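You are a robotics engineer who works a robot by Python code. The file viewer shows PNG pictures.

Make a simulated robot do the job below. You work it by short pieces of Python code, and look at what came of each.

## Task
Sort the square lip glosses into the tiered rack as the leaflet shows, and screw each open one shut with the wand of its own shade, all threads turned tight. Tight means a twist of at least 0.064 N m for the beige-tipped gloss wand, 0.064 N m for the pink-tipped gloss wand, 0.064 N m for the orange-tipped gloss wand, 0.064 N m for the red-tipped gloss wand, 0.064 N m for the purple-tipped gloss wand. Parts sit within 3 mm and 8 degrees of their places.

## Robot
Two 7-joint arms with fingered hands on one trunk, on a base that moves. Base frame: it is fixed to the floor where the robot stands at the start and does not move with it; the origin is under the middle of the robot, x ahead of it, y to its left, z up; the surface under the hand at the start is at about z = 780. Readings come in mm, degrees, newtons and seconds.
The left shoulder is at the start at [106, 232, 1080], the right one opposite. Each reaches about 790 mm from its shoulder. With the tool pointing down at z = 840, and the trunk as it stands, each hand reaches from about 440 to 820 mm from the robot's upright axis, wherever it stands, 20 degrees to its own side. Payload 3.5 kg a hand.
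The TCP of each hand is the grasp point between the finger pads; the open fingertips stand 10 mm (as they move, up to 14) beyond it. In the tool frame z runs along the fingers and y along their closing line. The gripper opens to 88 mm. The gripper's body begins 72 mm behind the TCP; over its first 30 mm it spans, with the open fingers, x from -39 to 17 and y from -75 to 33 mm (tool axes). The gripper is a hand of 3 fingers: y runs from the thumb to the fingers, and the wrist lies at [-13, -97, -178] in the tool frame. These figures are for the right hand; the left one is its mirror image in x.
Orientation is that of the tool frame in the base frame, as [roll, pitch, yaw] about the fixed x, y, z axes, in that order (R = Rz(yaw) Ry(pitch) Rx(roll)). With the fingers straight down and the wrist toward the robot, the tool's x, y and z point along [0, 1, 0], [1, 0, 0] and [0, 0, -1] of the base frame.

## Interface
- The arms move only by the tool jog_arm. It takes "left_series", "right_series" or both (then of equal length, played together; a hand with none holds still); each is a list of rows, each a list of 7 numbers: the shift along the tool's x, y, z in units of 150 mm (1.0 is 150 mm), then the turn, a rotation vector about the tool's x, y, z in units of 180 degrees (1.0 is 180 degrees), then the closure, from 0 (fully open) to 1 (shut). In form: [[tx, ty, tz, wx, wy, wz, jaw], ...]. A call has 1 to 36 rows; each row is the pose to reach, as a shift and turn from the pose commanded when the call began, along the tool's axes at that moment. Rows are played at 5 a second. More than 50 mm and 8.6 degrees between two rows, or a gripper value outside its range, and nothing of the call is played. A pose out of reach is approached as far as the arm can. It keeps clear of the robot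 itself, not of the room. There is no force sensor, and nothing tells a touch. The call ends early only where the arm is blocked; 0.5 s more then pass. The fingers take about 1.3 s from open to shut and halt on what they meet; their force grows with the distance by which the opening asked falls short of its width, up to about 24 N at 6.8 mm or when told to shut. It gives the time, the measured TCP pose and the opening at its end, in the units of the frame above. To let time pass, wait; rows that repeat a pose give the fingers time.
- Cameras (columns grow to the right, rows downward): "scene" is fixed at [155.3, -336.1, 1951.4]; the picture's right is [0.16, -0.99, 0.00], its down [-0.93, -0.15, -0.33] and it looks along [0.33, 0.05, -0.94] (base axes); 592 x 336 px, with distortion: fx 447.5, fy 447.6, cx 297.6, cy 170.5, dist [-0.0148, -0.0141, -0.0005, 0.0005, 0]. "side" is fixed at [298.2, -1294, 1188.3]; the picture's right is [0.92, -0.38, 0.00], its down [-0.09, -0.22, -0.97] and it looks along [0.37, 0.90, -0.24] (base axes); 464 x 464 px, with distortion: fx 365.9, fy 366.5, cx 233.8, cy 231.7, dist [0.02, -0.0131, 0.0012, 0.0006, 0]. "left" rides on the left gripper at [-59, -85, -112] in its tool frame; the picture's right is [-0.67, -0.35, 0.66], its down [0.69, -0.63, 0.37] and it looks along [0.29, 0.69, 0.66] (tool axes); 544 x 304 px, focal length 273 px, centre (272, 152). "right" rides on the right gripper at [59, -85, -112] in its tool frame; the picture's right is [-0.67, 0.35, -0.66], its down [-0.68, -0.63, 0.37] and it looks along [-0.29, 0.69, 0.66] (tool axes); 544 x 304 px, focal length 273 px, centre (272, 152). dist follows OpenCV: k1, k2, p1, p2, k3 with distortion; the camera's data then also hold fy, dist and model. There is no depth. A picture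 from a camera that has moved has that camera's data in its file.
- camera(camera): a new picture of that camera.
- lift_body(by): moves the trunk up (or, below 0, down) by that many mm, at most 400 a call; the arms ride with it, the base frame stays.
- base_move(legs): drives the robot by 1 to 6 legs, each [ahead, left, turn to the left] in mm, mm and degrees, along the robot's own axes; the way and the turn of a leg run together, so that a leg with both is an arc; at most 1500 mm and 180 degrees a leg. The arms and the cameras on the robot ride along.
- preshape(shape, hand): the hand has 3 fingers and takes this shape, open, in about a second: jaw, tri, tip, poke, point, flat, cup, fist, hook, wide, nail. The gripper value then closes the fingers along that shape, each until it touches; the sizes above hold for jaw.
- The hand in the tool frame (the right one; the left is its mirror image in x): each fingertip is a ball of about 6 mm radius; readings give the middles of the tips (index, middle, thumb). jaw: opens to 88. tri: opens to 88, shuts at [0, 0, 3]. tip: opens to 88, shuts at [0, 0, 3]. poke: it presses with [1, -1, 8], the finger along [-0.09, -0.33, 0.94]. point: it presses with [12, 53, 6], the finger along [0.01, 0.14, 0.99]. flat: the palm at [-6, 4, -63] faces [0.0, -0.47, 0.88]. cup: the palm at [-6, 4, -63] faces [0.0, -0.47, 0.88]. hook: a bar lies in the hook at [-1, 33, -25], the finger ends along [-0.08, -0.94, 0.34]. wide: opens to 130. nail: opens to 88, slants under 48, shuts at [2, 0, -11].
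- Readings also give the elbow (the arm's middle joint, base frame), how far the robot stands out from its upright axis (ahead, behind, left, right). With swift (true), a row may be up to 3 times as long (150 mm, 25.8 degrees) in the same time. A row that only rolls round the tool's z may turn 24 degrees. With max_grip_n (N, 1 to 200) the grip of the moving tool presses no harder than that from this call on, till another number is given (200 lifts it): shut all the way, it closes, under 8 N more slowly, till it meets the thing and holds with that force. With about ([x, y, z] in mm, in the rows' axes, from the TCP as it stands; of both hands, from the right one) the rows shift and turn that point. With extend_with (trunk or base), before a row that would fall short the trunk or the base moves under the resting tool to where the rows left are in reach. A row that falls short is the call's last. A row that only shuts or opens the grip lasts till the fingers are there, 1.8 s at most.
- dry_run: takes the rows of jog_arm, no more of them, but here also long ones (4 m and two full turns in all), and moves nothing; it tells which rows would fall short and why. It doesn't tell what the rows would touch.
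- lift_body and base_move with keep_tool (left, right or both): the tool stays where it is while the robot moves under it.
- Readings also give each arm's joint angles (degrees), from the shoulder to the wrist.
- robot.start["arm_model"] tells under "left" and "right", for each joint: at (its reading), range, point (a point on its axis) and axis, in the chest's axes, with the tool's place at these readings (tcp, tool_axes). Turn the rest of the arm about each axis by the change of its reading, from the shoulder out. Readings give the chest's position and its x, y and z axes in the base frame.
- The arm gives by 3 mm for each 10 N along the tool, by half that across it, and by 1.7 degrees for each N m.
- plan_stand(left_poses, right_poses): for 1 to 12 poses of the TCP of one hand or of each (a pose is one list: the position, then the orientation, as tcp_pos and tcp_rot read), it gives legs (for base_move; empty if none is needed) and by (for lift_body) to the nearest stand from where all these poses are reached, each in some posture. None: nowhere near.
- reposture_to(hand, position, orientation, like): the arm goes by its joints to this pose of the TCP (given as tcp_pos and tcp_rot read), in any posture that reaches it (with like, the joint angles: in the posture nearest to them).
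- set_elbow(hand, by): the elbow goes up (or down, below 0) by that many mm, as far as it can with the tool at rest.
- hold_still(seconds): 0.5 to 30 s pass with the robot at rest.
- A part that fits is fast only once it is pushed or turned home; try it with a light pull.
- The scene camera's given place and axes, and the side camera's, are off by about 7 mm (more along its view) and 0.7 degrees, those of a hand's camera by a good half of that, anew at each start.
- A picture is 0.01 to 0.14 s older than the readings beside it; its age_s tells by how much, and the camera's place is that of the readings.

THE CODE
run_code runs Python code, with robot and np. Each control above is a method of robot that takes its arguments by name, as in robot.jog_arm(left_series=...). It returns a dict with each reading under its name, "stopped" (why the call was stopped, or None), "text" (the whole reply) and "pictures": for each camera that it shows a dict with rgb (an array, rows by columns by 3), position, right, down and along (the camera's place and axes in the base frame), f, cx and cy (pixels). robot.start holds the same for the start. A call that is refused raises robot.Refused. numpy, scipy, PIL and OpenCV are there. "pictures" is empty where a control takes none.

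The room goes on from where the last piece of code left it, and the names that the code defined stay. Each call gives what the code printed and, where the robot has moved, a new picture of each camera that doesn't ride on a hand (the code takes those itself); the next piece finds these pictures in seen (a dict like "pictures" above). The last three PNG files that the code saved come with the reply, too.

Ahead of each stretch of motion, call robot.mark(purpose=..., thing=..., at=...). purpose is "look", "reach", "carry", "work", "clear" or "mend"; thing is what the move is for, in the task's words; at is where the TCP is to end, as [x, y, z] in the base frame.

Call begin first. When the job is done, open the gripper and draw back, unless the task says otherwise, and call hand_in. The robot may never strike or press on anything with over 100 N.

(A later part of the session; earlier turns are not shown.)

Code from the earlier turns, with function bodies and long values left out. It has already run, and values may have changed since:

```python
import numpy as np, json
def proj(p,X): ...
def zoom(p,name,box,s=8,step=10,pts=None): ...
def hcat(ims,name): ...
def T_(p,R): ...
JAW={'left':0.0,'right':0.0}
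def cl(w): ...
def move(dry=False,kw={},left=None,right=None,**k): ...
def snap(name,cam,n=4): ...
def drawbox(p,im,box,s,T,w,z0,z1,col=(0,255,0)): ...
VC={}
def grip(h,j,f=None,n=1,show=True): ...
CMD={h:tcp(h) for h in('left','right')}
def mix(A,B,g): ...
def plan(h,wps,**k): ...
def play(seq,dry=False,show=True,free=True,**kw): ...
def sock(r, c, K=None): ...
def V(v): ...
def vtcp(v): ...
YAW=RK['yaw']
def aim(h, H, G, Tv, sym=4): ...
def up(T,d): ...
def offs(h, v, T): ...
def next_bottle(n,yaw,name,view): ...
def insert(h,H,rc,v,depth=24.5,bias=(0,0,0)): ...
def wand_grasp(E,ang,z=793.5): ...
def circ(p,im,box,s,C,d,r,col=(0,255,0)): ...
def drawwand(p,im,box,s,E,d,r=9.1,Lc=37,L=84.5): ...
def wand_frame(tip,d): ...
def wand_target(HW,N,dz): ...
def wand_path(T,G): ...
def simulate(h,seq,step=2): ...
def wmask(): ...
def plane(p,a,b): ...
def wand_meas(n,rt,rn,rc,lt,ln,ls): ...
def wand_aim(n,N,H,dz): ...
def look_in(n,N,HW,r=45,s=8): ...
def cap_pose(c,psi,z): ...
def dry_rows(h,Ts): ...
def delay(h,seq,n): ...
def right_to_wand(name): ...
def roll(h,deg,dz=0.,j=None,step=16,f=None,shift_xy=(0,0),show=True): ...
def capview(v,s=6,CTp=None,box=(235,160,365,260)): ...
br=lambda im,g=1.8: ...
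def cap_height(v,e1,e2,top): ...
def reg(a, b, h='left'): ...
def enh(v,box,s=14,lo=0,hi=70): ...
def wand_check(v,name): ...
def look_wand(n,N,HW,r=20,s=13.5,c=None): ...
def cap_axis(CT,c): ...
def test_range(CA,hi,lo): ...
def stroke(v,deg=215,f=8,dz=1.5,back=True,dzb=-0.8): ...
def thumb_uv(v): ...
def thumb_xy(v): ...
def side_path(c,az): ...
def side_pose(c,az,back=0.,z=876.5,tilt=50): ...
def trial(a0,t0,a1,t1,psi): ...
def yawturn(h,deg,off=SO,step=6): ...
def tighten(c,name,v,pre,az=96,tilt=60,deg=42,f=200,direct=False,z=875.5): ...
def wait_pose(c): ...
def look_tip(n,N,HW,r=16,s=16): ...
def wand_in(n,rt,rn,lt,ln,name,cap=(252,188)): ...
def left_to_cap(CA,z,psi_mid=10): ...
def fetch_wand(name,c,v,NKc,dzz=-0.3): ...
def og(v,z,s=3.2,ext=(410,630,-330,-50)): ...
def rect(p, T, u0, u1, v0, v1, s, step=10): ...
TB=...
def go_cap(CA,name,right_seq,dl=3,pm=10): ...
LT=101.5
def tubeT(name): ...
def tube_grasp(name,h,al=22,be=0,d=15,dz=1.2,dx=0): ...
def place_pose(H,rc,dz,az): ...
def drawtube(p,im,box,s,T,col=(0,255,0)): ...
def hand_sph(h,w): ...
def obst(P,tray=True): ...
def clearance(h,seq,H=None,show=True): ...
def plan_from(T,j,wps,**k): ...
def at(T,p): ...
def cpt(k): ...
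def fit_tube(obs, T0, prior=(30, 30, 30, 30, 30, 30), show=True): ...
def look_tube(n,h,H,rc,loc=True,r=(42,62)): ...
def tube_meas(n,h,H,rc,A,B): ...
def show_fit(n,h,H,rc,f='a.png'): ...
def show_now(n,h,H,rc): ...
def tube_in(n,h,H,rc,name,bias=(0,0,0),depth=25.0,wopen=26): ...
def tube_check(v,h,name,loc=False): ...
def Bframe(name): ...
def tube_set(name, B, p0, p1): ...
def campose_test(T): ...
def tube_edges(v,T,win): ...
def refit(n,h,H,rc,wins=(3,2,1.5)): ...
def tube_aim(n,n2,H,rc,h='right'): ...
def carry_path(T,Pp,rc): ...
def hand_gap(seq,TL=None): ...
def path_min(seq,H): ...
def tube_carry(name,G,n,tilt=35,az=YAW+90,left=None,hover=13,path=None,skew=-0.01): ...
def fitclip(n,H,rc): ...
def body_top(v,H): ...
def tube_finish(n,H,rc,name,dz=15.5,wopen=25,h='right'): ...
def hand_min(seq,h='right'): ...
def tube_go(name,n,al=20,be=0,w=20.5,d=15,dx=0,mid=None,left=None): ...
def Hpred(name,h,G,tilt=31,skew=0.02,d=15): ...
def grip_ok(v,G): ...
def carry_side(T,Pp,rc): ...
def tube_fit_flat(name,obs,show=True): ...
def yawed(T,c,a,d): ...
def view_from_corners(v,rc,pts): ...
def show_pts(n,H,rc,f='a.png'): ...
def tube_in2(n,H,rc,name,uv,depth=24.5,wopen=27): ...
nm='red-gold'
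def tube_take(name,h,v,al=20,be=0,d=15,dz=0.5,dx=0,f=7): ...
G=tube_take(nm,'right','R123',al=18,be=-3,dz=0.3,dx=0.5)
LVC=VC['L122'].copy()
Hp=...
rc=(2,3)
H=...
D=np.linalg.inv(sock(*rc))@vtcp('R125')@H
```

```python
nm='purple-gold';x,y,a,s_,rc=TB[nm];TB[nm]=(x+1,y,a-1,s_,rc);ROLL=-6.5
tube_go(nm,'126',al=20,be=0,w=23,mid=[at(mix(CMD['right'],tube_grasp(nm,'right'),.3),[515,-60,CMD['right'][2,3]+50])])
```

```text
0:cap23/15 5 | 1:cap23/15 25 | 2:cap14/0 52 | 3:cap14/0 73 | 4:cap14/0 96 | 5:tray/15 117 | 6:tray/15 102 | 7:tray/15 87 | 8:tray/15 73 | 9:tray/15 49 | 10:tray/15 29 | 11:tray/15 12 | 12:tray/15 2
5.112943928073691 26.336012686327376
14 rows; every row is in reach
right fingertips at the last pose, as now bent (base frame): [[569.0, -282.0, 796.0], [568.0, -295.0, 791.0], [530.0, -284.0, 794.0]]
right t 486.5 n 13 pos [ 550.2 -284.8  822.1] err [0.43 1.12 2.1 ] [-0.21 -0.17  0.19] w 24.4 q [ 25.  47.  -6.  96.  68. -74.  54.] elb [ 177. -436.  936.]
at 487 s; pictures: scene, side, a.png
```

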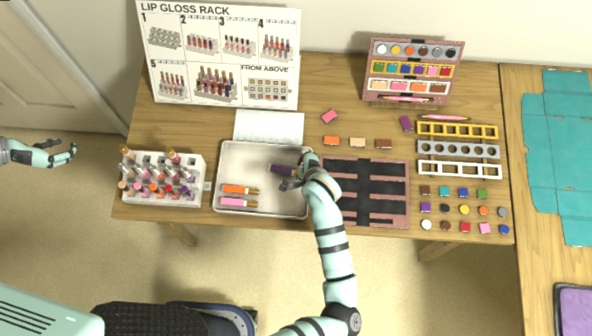

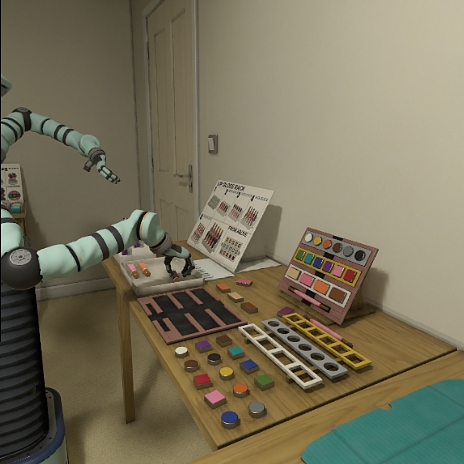

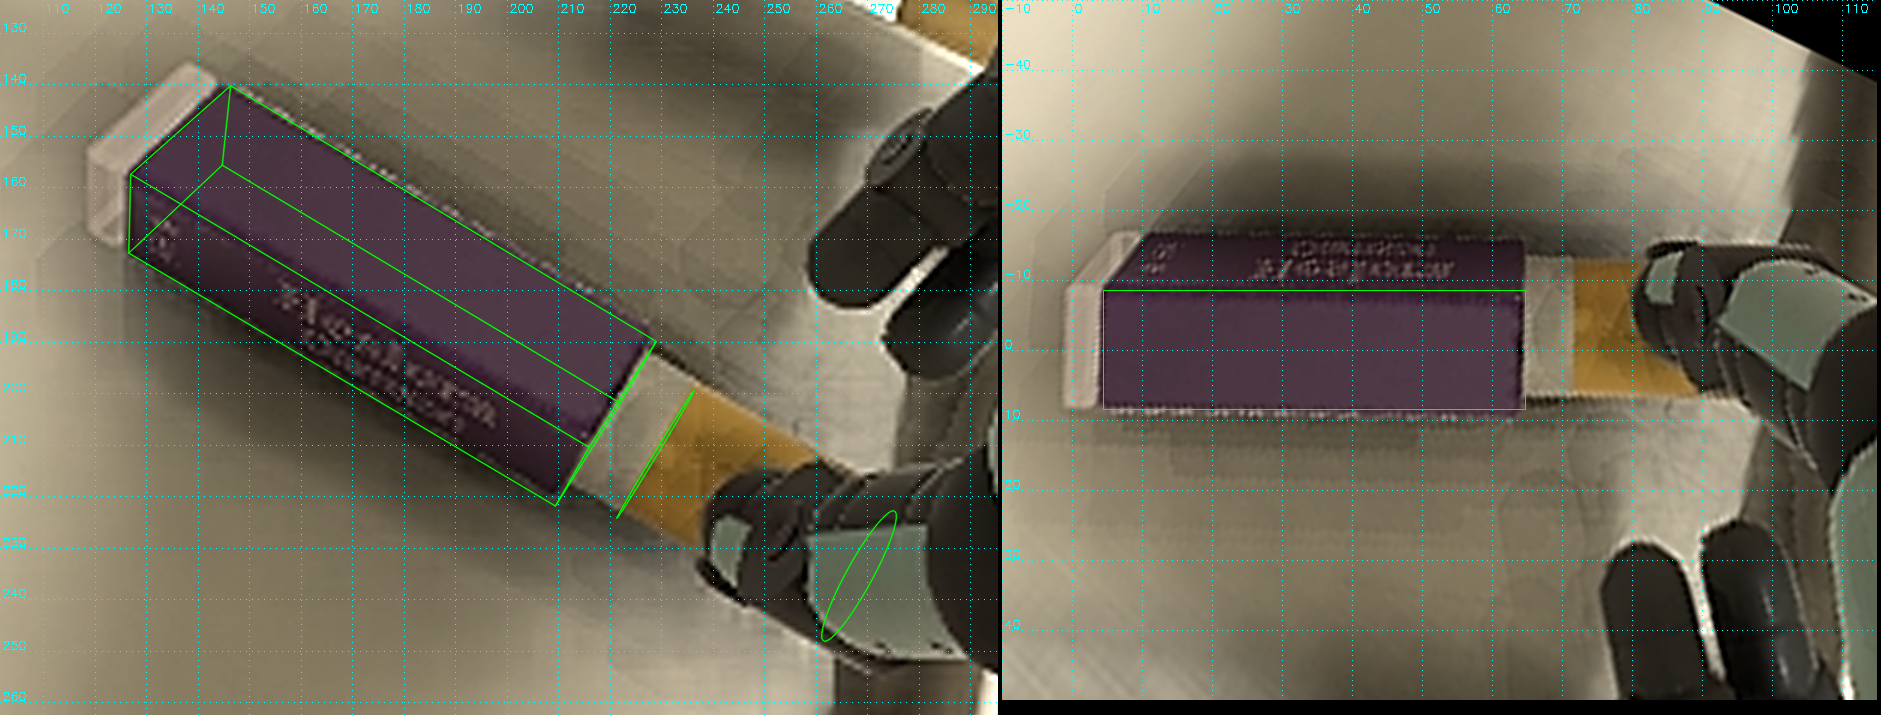

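```python
B=Bframe(nm);tube_set(nm,B,(4.3,-0.2),(64.5,0.6))
G=tube_take(nm,'right','R126',al=19,be=0,d=16,dz=0.8)
if JAW['right']==1 and grip_ok('R126',G): Hp=tube_carry(nm,G,'127',tilt=30,skew=0.01)
```

```text
purple-gold (np.float64(548.2895604852985), np.float64(-301.7080453184949), np.float64(-4.2599812720987735)) -> [ 549.4  -301.49] -3.4986203805684237 len 60.205315379956275
right t 487.8 n 4 pos [ 549.3 -285.2  797.2] err [-0.32 -0.66  2.21] [-0.06 -0.   -0.31] w 24.7 q [ 24.  45.  -7.  93.  66. -71.  51.] elb [ 173. -428.  923.]
before closing [-0.52 -0.54 -1.07]
right w 15.8 [[5.5, 11.9, 2.9], [-9.2, 12.6, 3.9], [0.3, -13.1, 1.8]] [ 549.5 -285.2  797.2] None
off target [-0.37 -0.58 -1.12]
0:tray/15 -7 [tray -26] | 1:tray/15 19 [tray -1] | 2:tray/15 39 [tray 14] | 3:tray/0 58 [tray 27] | 4:tray/0 75 [tray 40] | 5:tray/0 93 [tray 52] | 6:tray/0 108 [tray 62] | 7:tray/0 117 [tray 66] | 8:leaflet/17 125 [tray 69] | 9:leaflet/17 127 [tray 73] | 10:leaflet/17 129 [tray 78] | 11:leaflet/15 130 [tier2 72] | 12:cap14/9 123 [tier2 67] | 13:cap23/9 116 [tier2 64] | 14:cap23/9 106 [tier2 64] | 15:cap23/9 93 [tier2 61] | 16:cap23/9 71 [cap14 45] | 17:cap23/7 57 [cap14 33] | 18:cap23/7 42 [cap23 24] | 19:cap23/7 27 [cap23 23] | 20:cap23/7 19 [tier2 13]
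0:cap23/17 2 | 1:cap23/17 -0
hand gap 172.0149470502842 tube gap 24.125917118714835
22 rows; every row is in reach
right fingertips at the last pose, as now bent (base frame): [[506.0, 9.0, 913.0], [513.0, 12.0, 925.0], [513.0, -15.0, 918.0]]
right t 494.4 n 21 pos [508.3  -1.8 957.3] err [-0.24  0.25  0.5 ] [-0.19  0.06  0.04] w 15.8 q [ 49.  44. -38. 118.  55. -55. -32.] elb [ 271. -379.  972.]
few edges 3
few edges 0
[[5.5, 11.9, 2.9], [-9.2, 11.7, 2.6], [1.1, -13.4, 2.2]]
at 494 s; pictures: scene, side, b.png, a.png
```

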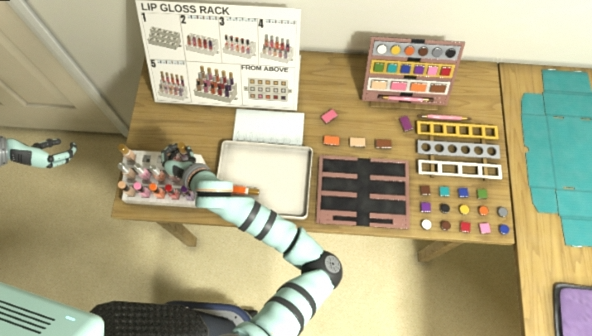

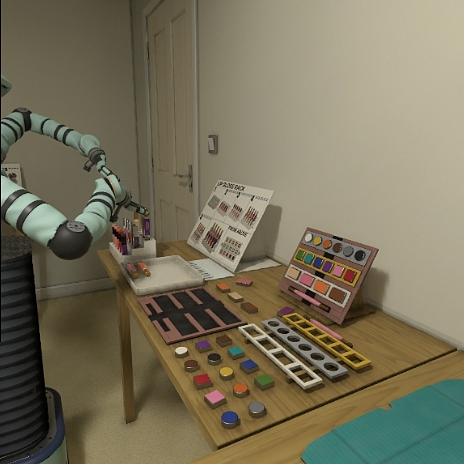

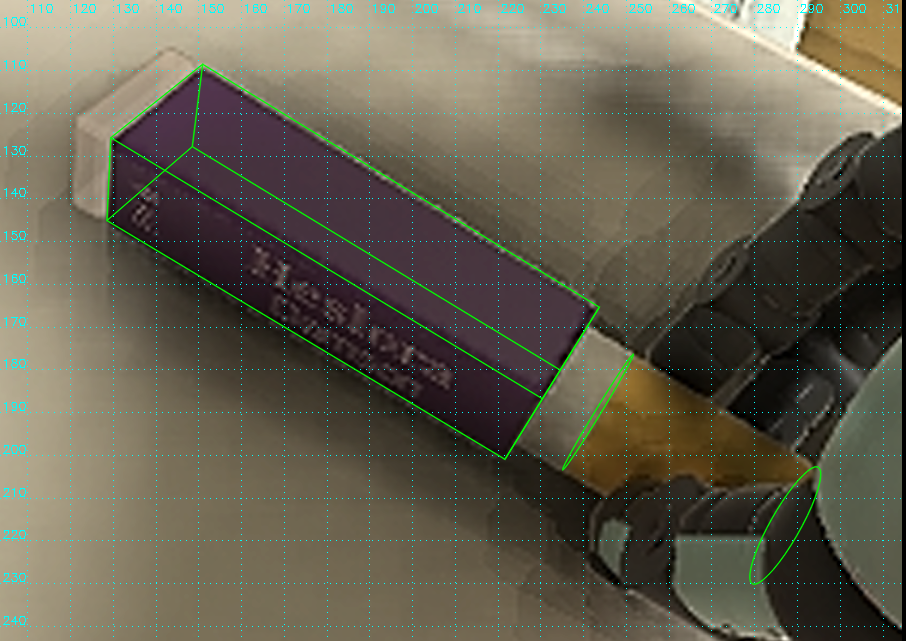

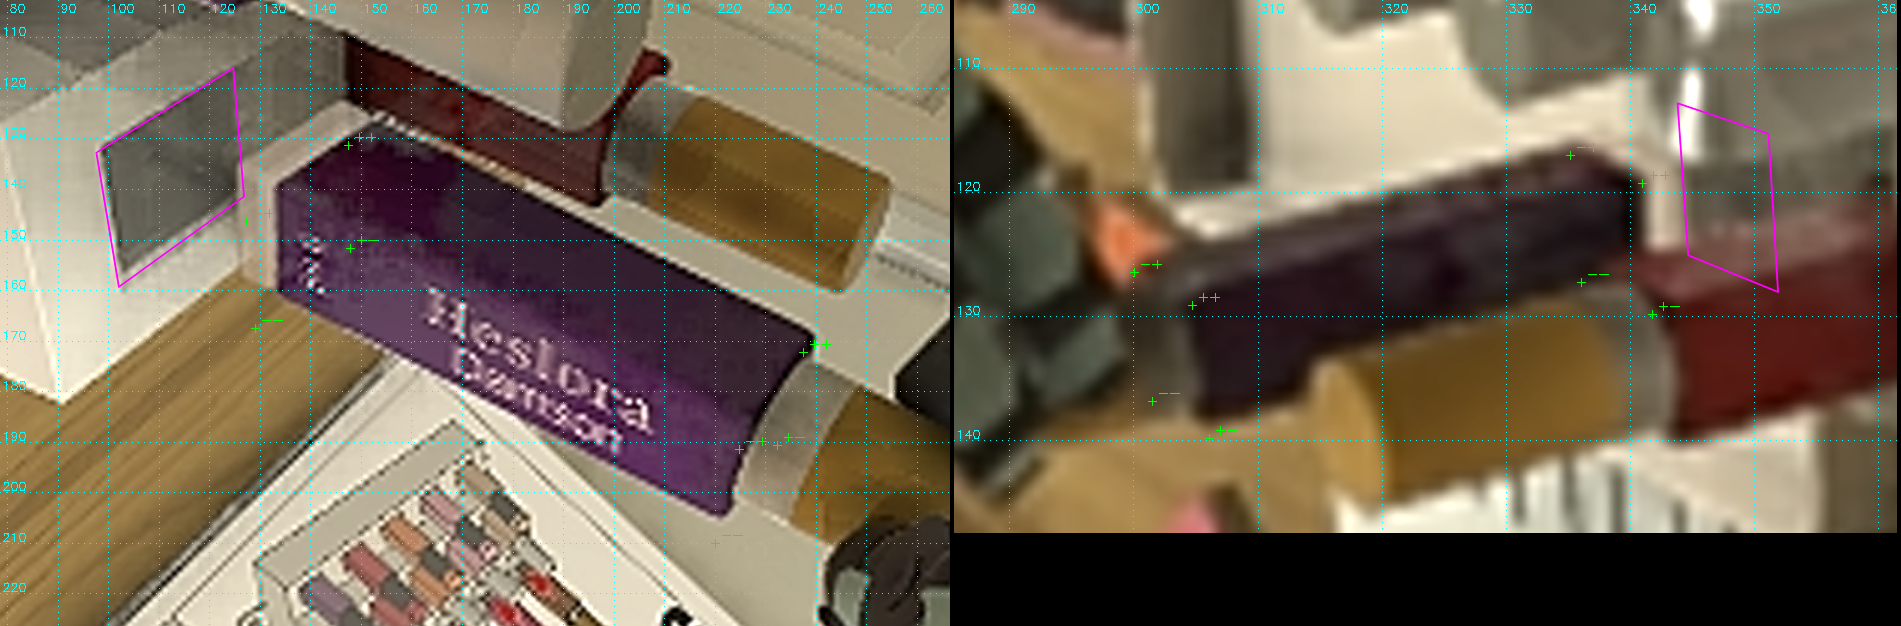

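```python
rc=(2,4)
H=tube_meas('127','right',Hp,rc,{'++2':(240.5,168.5),'--2':(222.7,205.3),'++1':(153,126),'-+1':(133,139.3),'--1':(133.3,160.3),'-+2':(229,186)},{'++2':(304.3,128.5),'+-2':(305.3,138.8),'-+1':(335.5,116.3),'++1':(341,119.3)})
show_fit('127','right',H,rc,'b.png')
H=tube_aim('127','128',H,rc)
```

```text
d [ 1.37  2.16  0.82  0.44 -1.43 -2.27] res [ 0.9 -0.1  0.1  0.4  0.1 -0.  -0.  -0.2  0.   0.8 -0.4 -0.   0.2 -0.1  0.5  0.3  0.4 -0.6  0.5 -0.9] [(1, 1, 2), (-1, -1, 2), (1, 1, 1), (-1, 1, 1), (-1, -1, 1), (-1, 1, 2), (1, 1, 2), (1, -1, 2), (-1, 1, 1), (1, 1, 1)]
foot-socket [-2.12  3.87 13.2 ] lean [ 0.5  -1.37] yaw -2.2461192444426956 | grip pt [-2.91  0.31  2.8 ] dir [-0.87 -0.02 -0.5 ] tilt 29.750786126450482
right t 495.1 n 2 pos [511.2  -3.8 948.5] err [1.13 0.02 0.26] [-0.15 -0.03 -0.13] w 15.7 q [ 49.  45. -39. 117.  57. -52. -37.] elb [ 271. -383.  978.]
few edges 0
few edges 0
[[5.5, 11.9, 2.9], [-9.2, 11.7, 2.6], [0.0, -12.4, 2.2]]
refit d [ 0.42 -0.95 -1.05 -0.62 -0.79  1.75] n [50, 41] med 0.1822059085294093 | foot-socket [ 1.2  -0.76  2.87] lean [-0.52 -0.72] yaw 1.7
at 495 s; pictures: scene, side, b.png, a.png
```

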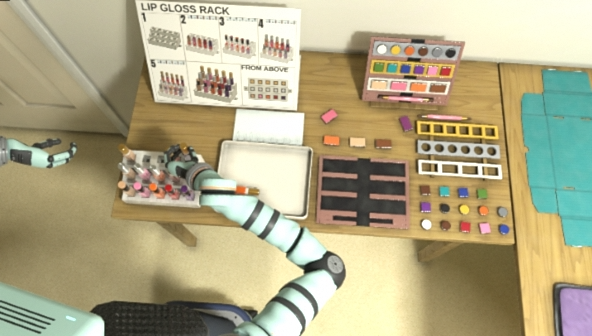

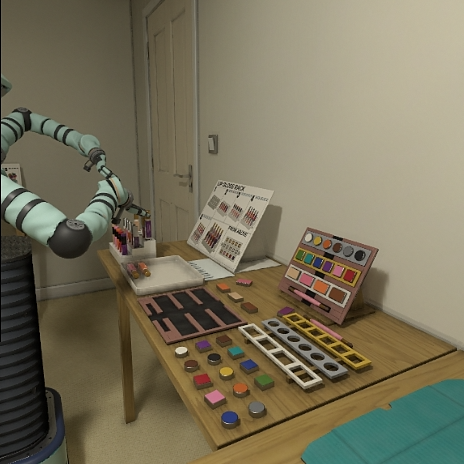

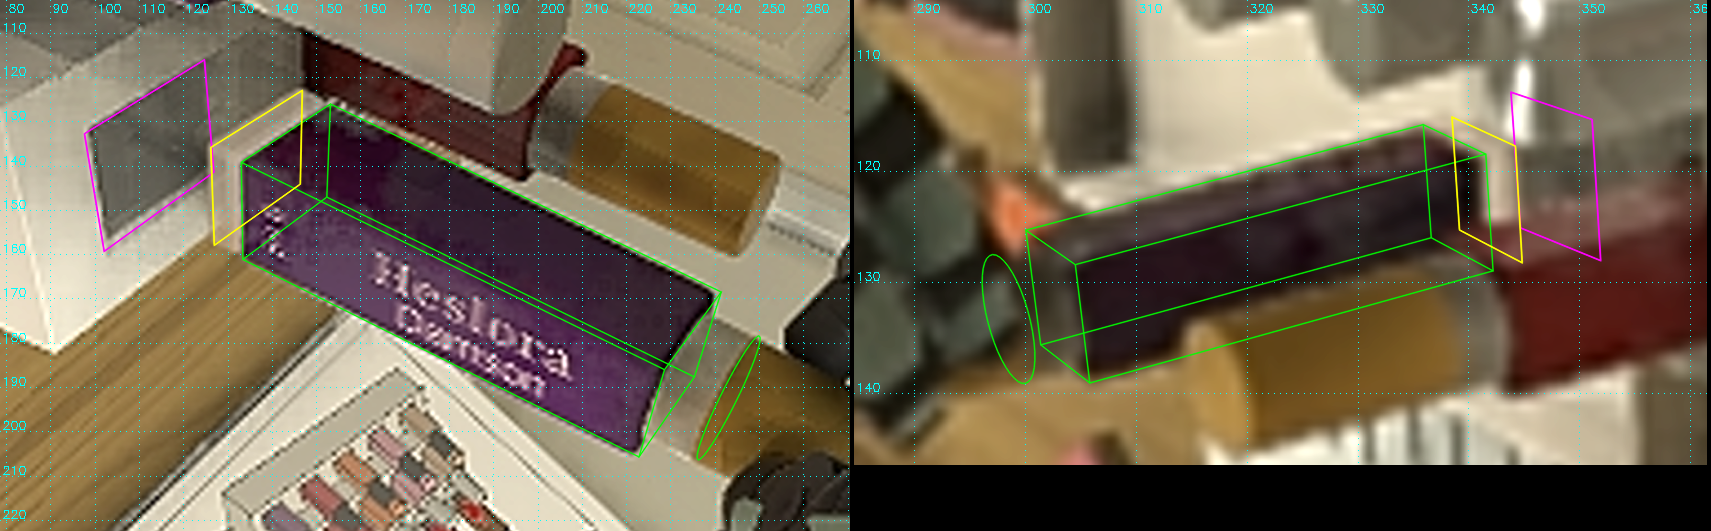

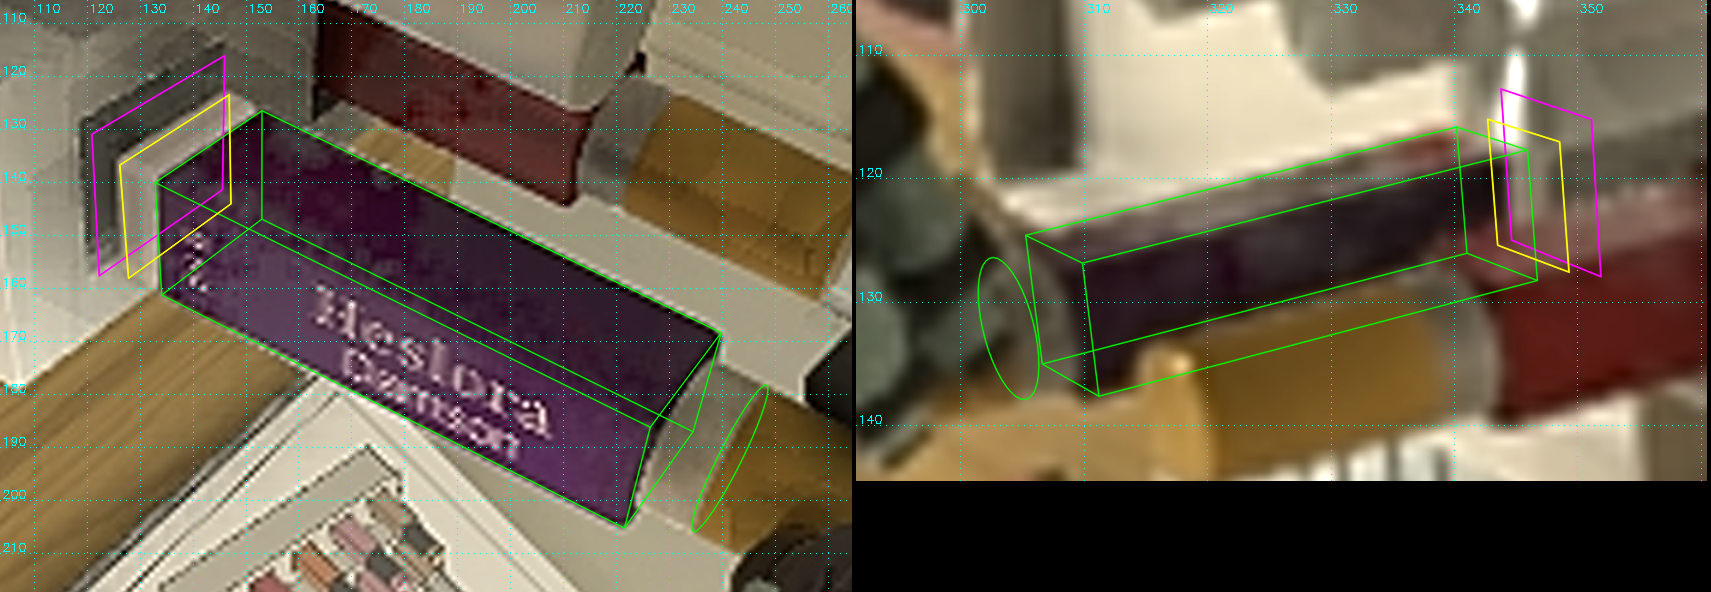

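```python
view_from_corners('R128',rc,[(118.3,128.5),(144,114.3),(120,156)])
H=refit('128','right',H,rc,wins=(2,1.5));show_fit('128','right',H,rc,'b.png')
D=np.linalg.inv(sock(*rc))@vtcp('R128')@H
if np.abs(D[:2,3]).max()<3.5: print(tube_in('128','right',H,rc,'purple lip gloss, gold cap',depth=24,wopen=22))
```

```text
R128 d [-0.09  0.12 -0.04] [0.59 0.63 0.38] res [0.4 0.6 0.  0.1 0.2 0. ] tcp [511.15  -5.49 948.06]
refit d [-0.17  0.22  0.53  0.34  0.33  0.43] n [50, 43] med 0.17941369201988563 | foot-socket [ 1.27 -1.21  4.57] lean [-0.31 -0.46] yaw 2.1
right t 496.4 n 4 pos [509.2  -2.1 934.3] err [ 0.16 -0.25 -0.4 ] [ 0.28 -0.12  0.23] w 15.3 q [ 46.  42. -39. 117.  52. -54. -35.] elb [ 264. -378.  960.]
colour end 64.5 64.5
right t 497.3 n 3 pos [509.3  -2.1 919.7] err [ 0.26 -0.25 -0.  ] [ 0.18 -0.15  0.06] w 12.6 q [ 45.  42. -40. 116.  50. -52. -36.] elb [ 259. -377.  954.]
colour end 65.0
right w 19.6 [[4.5, 15.5, 2.7], [-9.6, 16.9, 2.8], [-0.2, -18.3, 2.5]] [509.1  -2.1 919.7] None
True
at 498 s; pictures: scene, side, b.png, a.png
```

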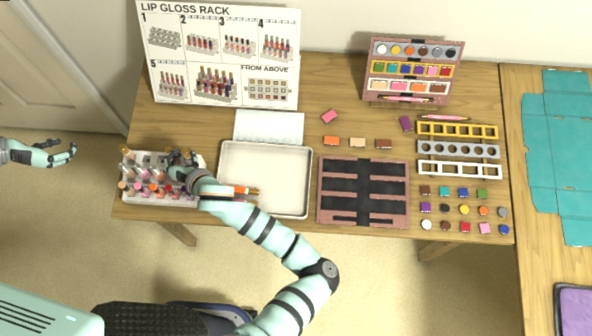

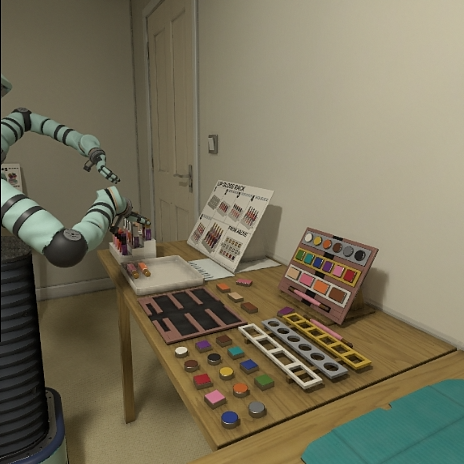

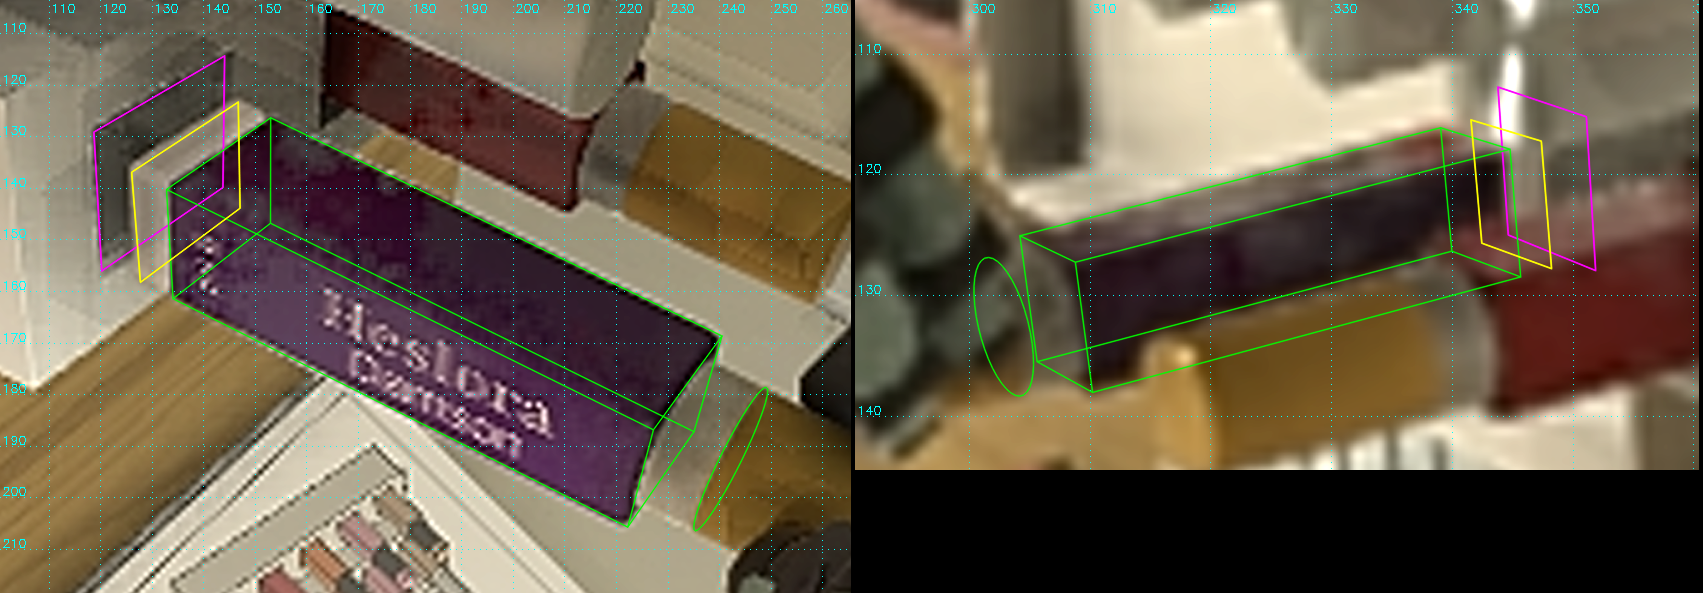

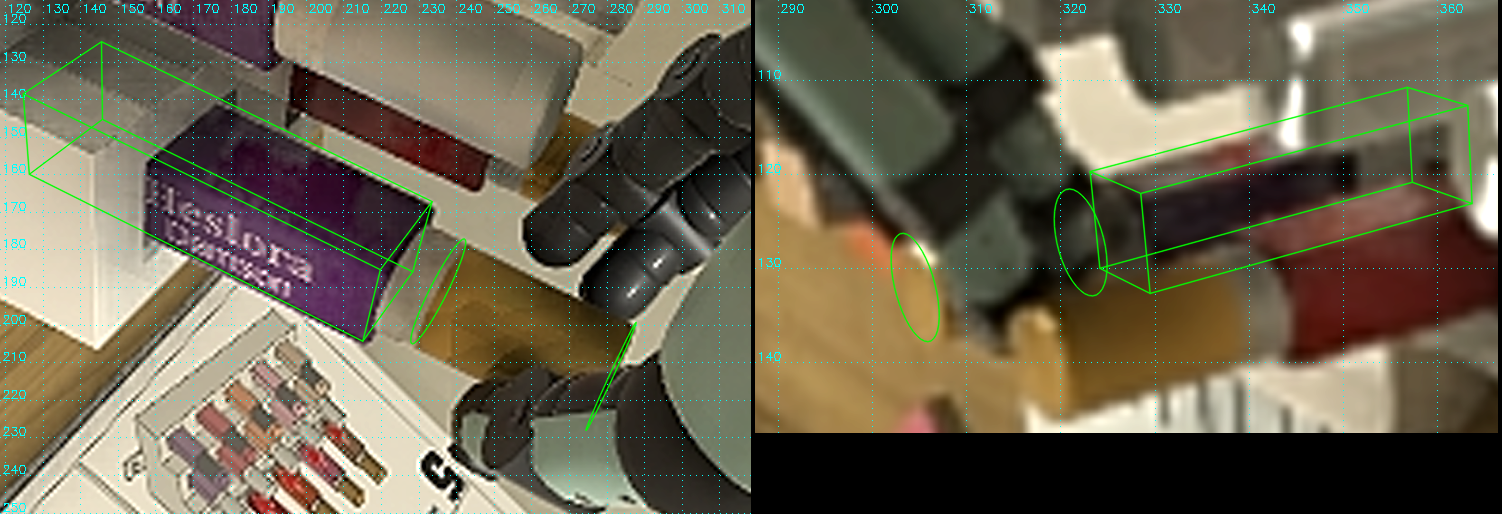

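```python
def tube_go(name,n,al=20,be=0,w=20.5,d=15,dx=0,mid=None,left=None):
    G=tube_grasp(name,'right',al,be,d,.5,dx);T=CMD['right'];a=T[:3,3];b=G[:3,3]
    A=up(T@T_([0,0,-4],np.eye(3)),36)
    ws=[A]+(mid or [at(mix(T,G,.3),[a[0]*.8+b[0]*.2-5,min(a[1]-55,-55),a[2]+54])])+[(at(mix(T,G,.9),[b[0]*.9+a[0]*.1,b[1]*.92+a[1]*.08,890]),cl(w)),up(G,48),up(G,24)]
    s=plan('right',ws,v0=14,blend=14);clearance('right',s);print(hand_min(s[:2]),hand_min(s[2:]));assert hand_min(s[:2])>1.5 and hand_min(s[2:])>10
    seq={'right':s};sd={'right':s+[(G,cl(w))]}
    assert 'every row' in play(sd,dry=True)['text']
    c,m=name.split('-');robot.mark(purpose='reach',thing=f'{c} lip gloss, {m} cap',at=G[:3,3].tolist())
    play(seq);tube_check('R'+n,'right',name)
nm='orange-gold';tube_go(nm,'129',al=19,be=-1,w=21)
```

```text
0:cap24/0 4 | 1:cap24/7 16 | 2:cap24/7 19 | 3:cap24/7 25 | 4:cap24/7 32 | 5:cap24/7 41 | 6:cap24/7 45 | 7:cap24/7 48 | 8:cap24/9 54 | 9:cap24/9 60 | 10:cap24/9 69 | 11:cap24/9 81 | 12:cap24/10 93 | 13:tray/0 89 | 14:tray/0 81 | 15:tray/15 70 | 16:tray/15 48 | 17:tray/15 29 | 18:tray/15 12 | 19:tray/15 2
3.50590858912087 19.476515008726032
21 rows; every row is in reach
right fingertips at the last pose, as now bent (base frame): [[495.0, -164.0, 794.0], [496.0, -178.0, 790.0], [461.0, -172.0, 793.0]]
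right t 502.9 n 20 pos [ 478.  -173.5  819.5] err [-0.91 -2.86 -0.48] [-0.1   0.13 -0.08] w 19.5 q [ 22.  35. -10. 114.  61. -90.  64.] elb [ 153. -388.  882.]
at 503 s; pictures: scene, side, a.png
```

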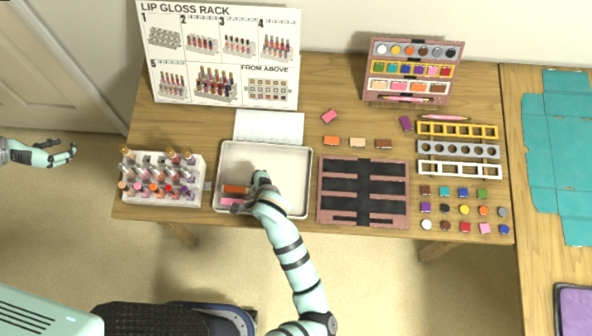

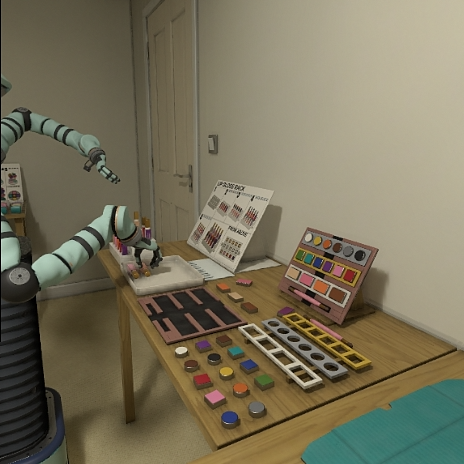

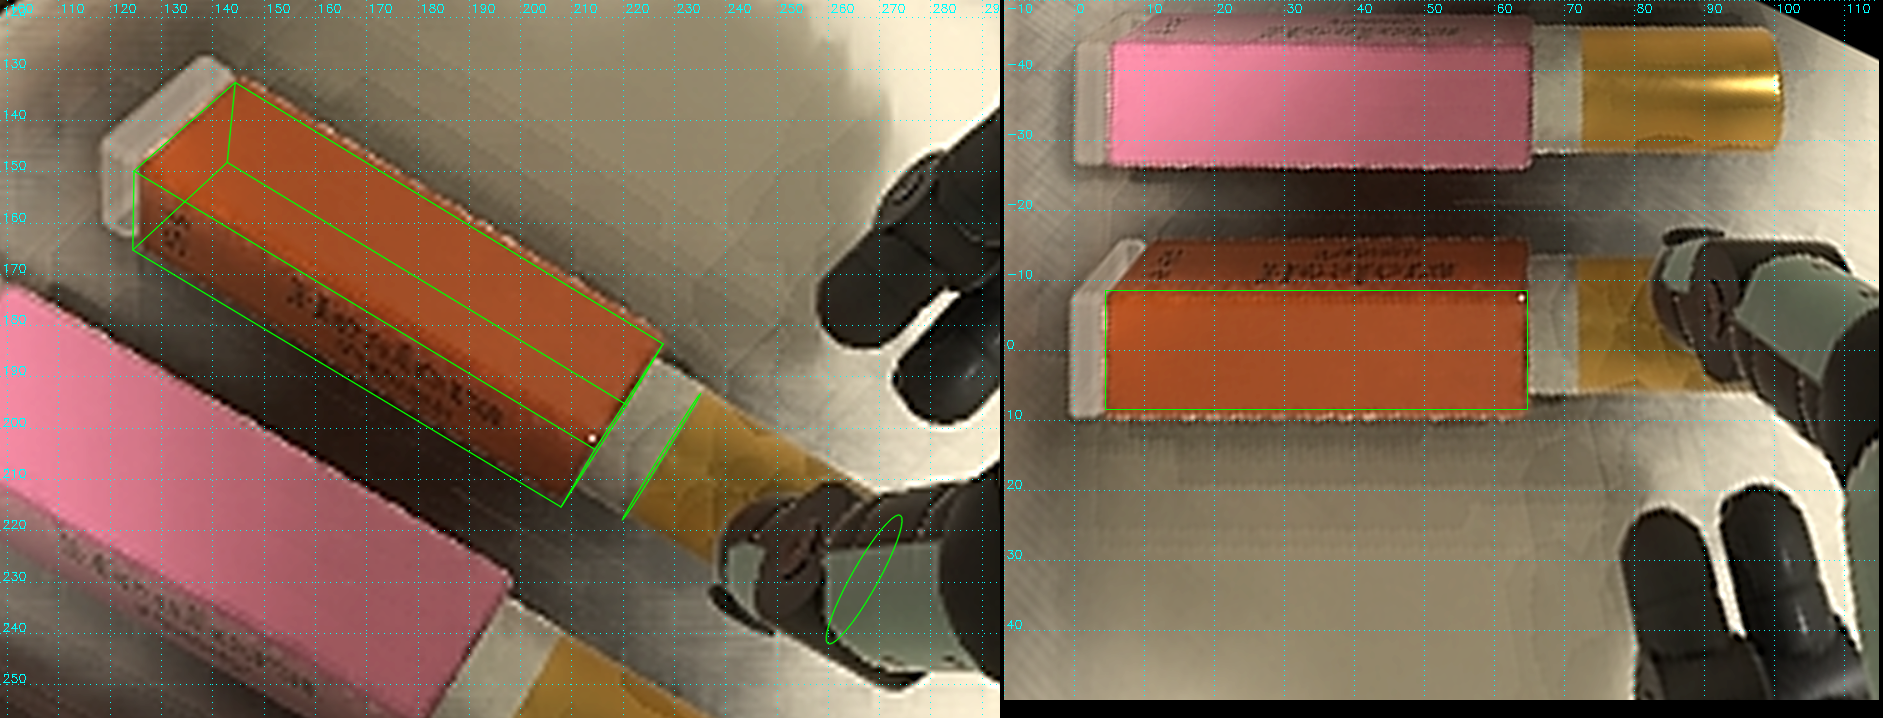

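```python
B=Bframe(nm);tube_set(nm,B,(4.5,0.6),(64.8,0.7));tube_set('pink-gold',B,(5.2,-35.3),(65.4,-34.9))
G=tube_take(nm,'right','R129',al=19,be=-1,d=15,dz=0.8)
if JAW['right']==1 and grip_ok('R129',G): Hp=tube_carry(nm,G,'130',tilt=30,skew=0.0)
```

```text
orange-gold (np.float64(479.5714973045078), np.float64(-186.54891165565837), np.float64(3.6661448313219234)) -> [ 480.33 -186.5 ] 3.761162620688569 len 60.30008291868263
pink-gold (441.7, -189.7, 5.1) -> [ 445.02 -189.36] 4.046842082748645 len 60.20132888898718
right t 503.7 n 3 pos [ 478.3 -170.5  798. ] err [-1.07 -1.29  1.2 ] [-0.28  0.09 -0.25] w 19.5 q [ 20.  32. -10. 112.  58. -86.  61.] elb [ 148. -380.  877.]
before closing [ 0.08 -0.41  0.46]
right w 12.3 [[5.5, 13.2, 4.4], [-8.9, 14.5, 2.4], [-0.4, -12.2, 3.5]] [ 478.2 -170.7  797.9] None
off target [ 0.07 -0.53  0.35]
0:tray/15 -6 [tray -21] | 1:tray/15 20 [tray 1] | 2:tray/15 41 [tray 16] | 3:tray/0 61 [tray 29] | 4:tray/0 79 [tray 41] | 5:tray/0 96 [tier2 42] | 6:cap24/9 92 [tier2 40] | 7:cap24/9 84 [tier2 38] | 8:cap24/9 78 [cap14 38] | 9:cap24/9 73 [cap14 39] | 10:cap24/9 71 [cap24 37] | 11:cap24/9 70 [cap24 36] | 12:cap24/9 71 [cap24 35] | 13:cap24/9 74 [cap24 36] | 14:cap24/9 77 [cap24 38] | 15:cap24/7 64 [cap24 17] | 16:cap23/7 60 [cap24 17] | 17:cap23/7 60 [cap23 19] | 18:cap23/0 56 [cap23 17] | 19:cap23/0 47 [cap23 22] | 20:cap23/0 33 [cap23 23] | 21:cap23/0 24 [tier2 13]
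0:cap23/2 8 | 1:cap23/1 4
hand gap 91.60857529708217 tube gap 16.899045276315924
23 rows; every row is in reach
right fingertips at the last pose, as now bent (base frame): [[500.0, 91.0, 914.0], [506.0, 93.0, 926.0], [506.0, 67.0, 918.0]]
right t 509.5 n 22 pos [499.4  78.2 955.3] err [-1.65  0.39 -2.47] [-0.01 -0.21 -0.29] w 10.8 q [ 52.  27. -41. 112.  45. -65. -26.] elb [ 285. -296.  942.]
few edges 0
few edges 0
[[5.4, 11.8, 3.3], [-9.1, 12.1, 4.3], [0.4, -12.1, 3.6]]
at 509 s; pictures: scene, side, b.png, a.png
```

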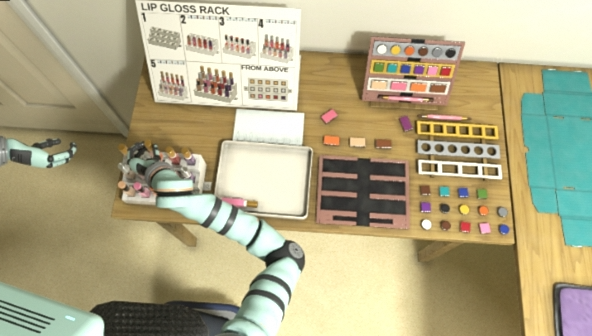

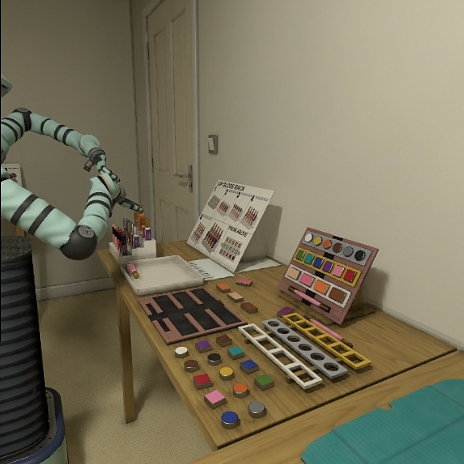

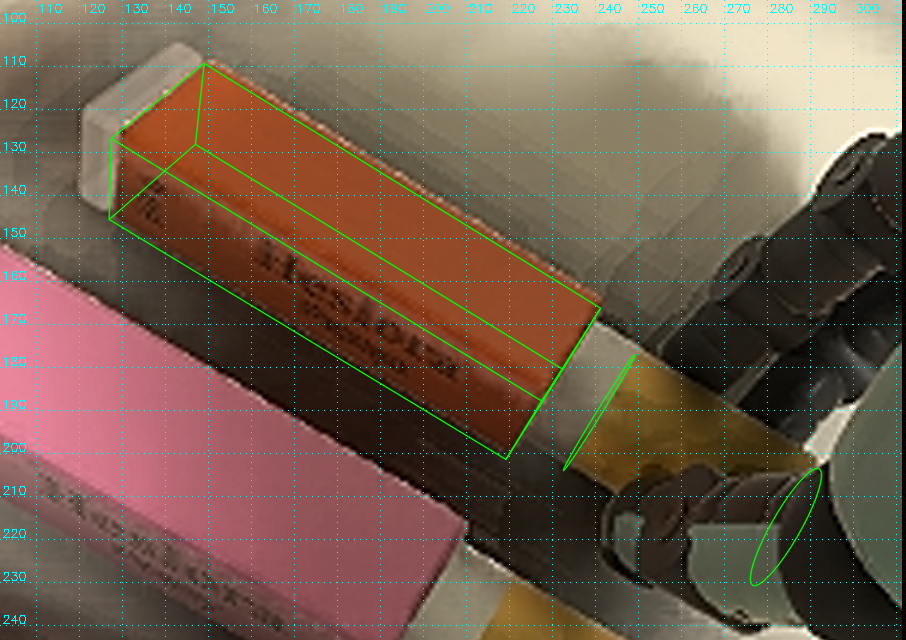

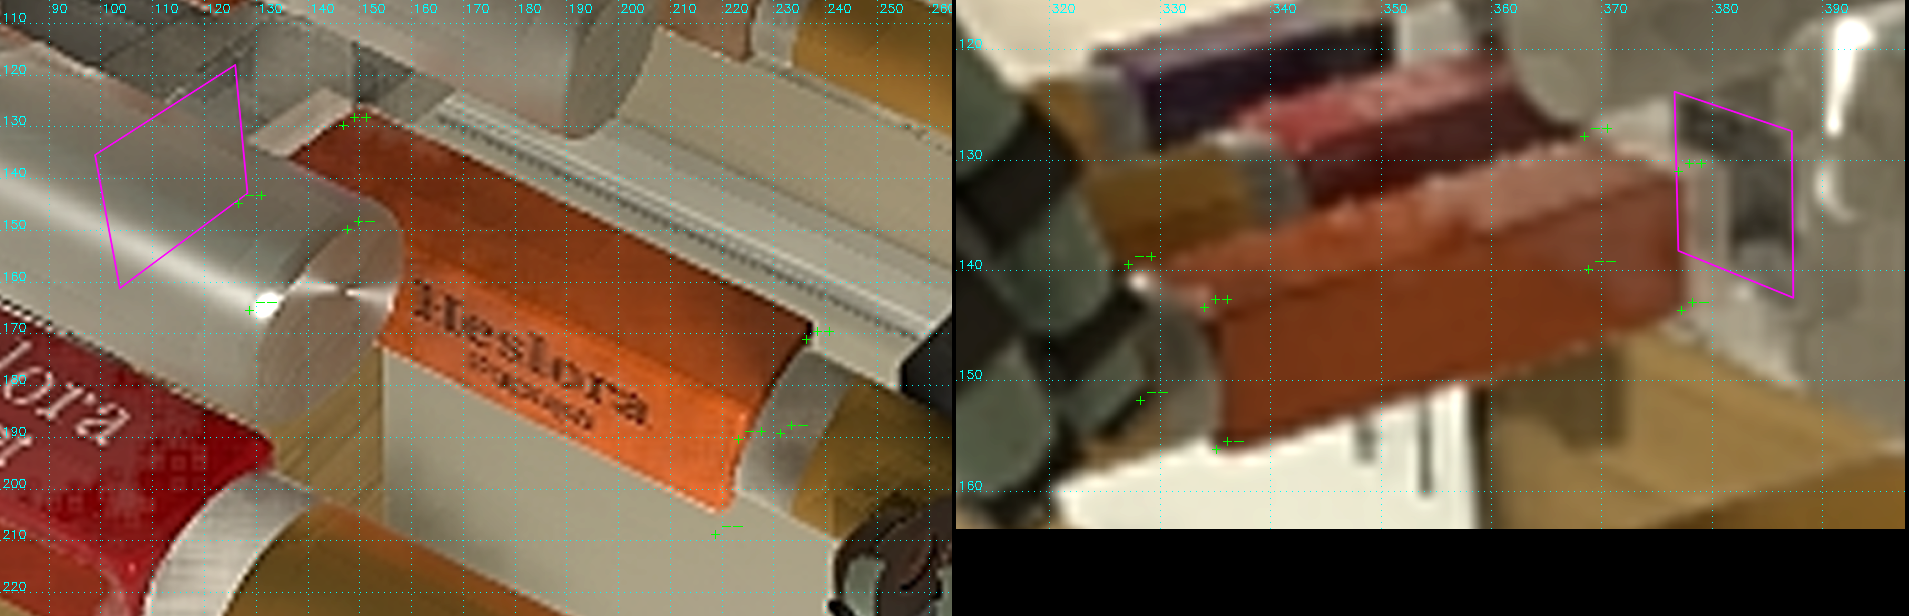

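```python
rc=(2,2)
H=tube_meas('130','right',Hp,rc,{'++2':(238,168),'--2':(221.5,205),'++1':(149.5,126.3),'-+2':(225.5,185)},{'++2':(334.7,144),'+-2':(335.5,157),'-+1':(369.5,128.3),'++1':(377.5,131.7),'+-1':(377.7,143.8)})
H=refit('130','right',H,rc,wins=(2,1.5))
H=tube_aim('130','131',H,rc)
p=V('R131');box=(0,40,260,280);a=br(zoom(p,None,box,5),1.2)
for r_ in range(3):
    for c_ in range(5): drawbox(p,a,box,5,sock(r_,c_),20.45,0,0,(255,0,255))
hcat([a],'b.png')
```

```text
d [ 2.51  0.97  0.11 -0.32  0.27 -2.64] res [ 0.4 -0.2 -0.6  0.1  0.2  1.2  0.5  0.6  0.5 -0.3  0.3 -0.6  0.1 -0.6  0.7 -0.2  0.3  0.1] [(1, 1, 2), (-1, -1, 2), (1, 1, 1), (-1, 1, 2), (1, 1, 2), (1, -1, 2), (-1, 1, 1), (1, 1, 1), (1, -1, 1)]
foot-socket [-1.2   3.45 10.52] lean [-0.46  0.26] yaw -2.9159035984179127 | grip pt [-1.99  1.3   4.57] dir [-0.86  0.01 -0.5 ] tilt 30.286957151619905
refit d [ 0.21 -0.41  0.11  1.   -0.03  0.59] n [39, 50] med 0.24750176324225526 | foot-socket [-2.28  3.75 10.64] lean [0.54 0.18] yaw -2.3
right t 510.2 n 2 pos [502.3  74.6 951.1] err [-0.28  0.76  0.14] [0.32 0.28 0.01] w 10.8 q [ 52.  29. -41. 111.  47. -60. -30.] elb [ 285. -304.  946.]
few edges 0
few edges 0
[[5.4, 11.8, 3.3], [-9.1, 12.1, 4.3], [0.4, -12.1, 3.6]]
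refit d [-0.05 -0.06 -0.24 -0.42 -0.01  0.68] n [37, 50] med 0.19020751315606174 | foot-socket [ 0.98 -0.17  5.78] lean [-0.15 -0.22] yaw 0.9
at 510 s; pictures: scene, side, a.png, b.png
```

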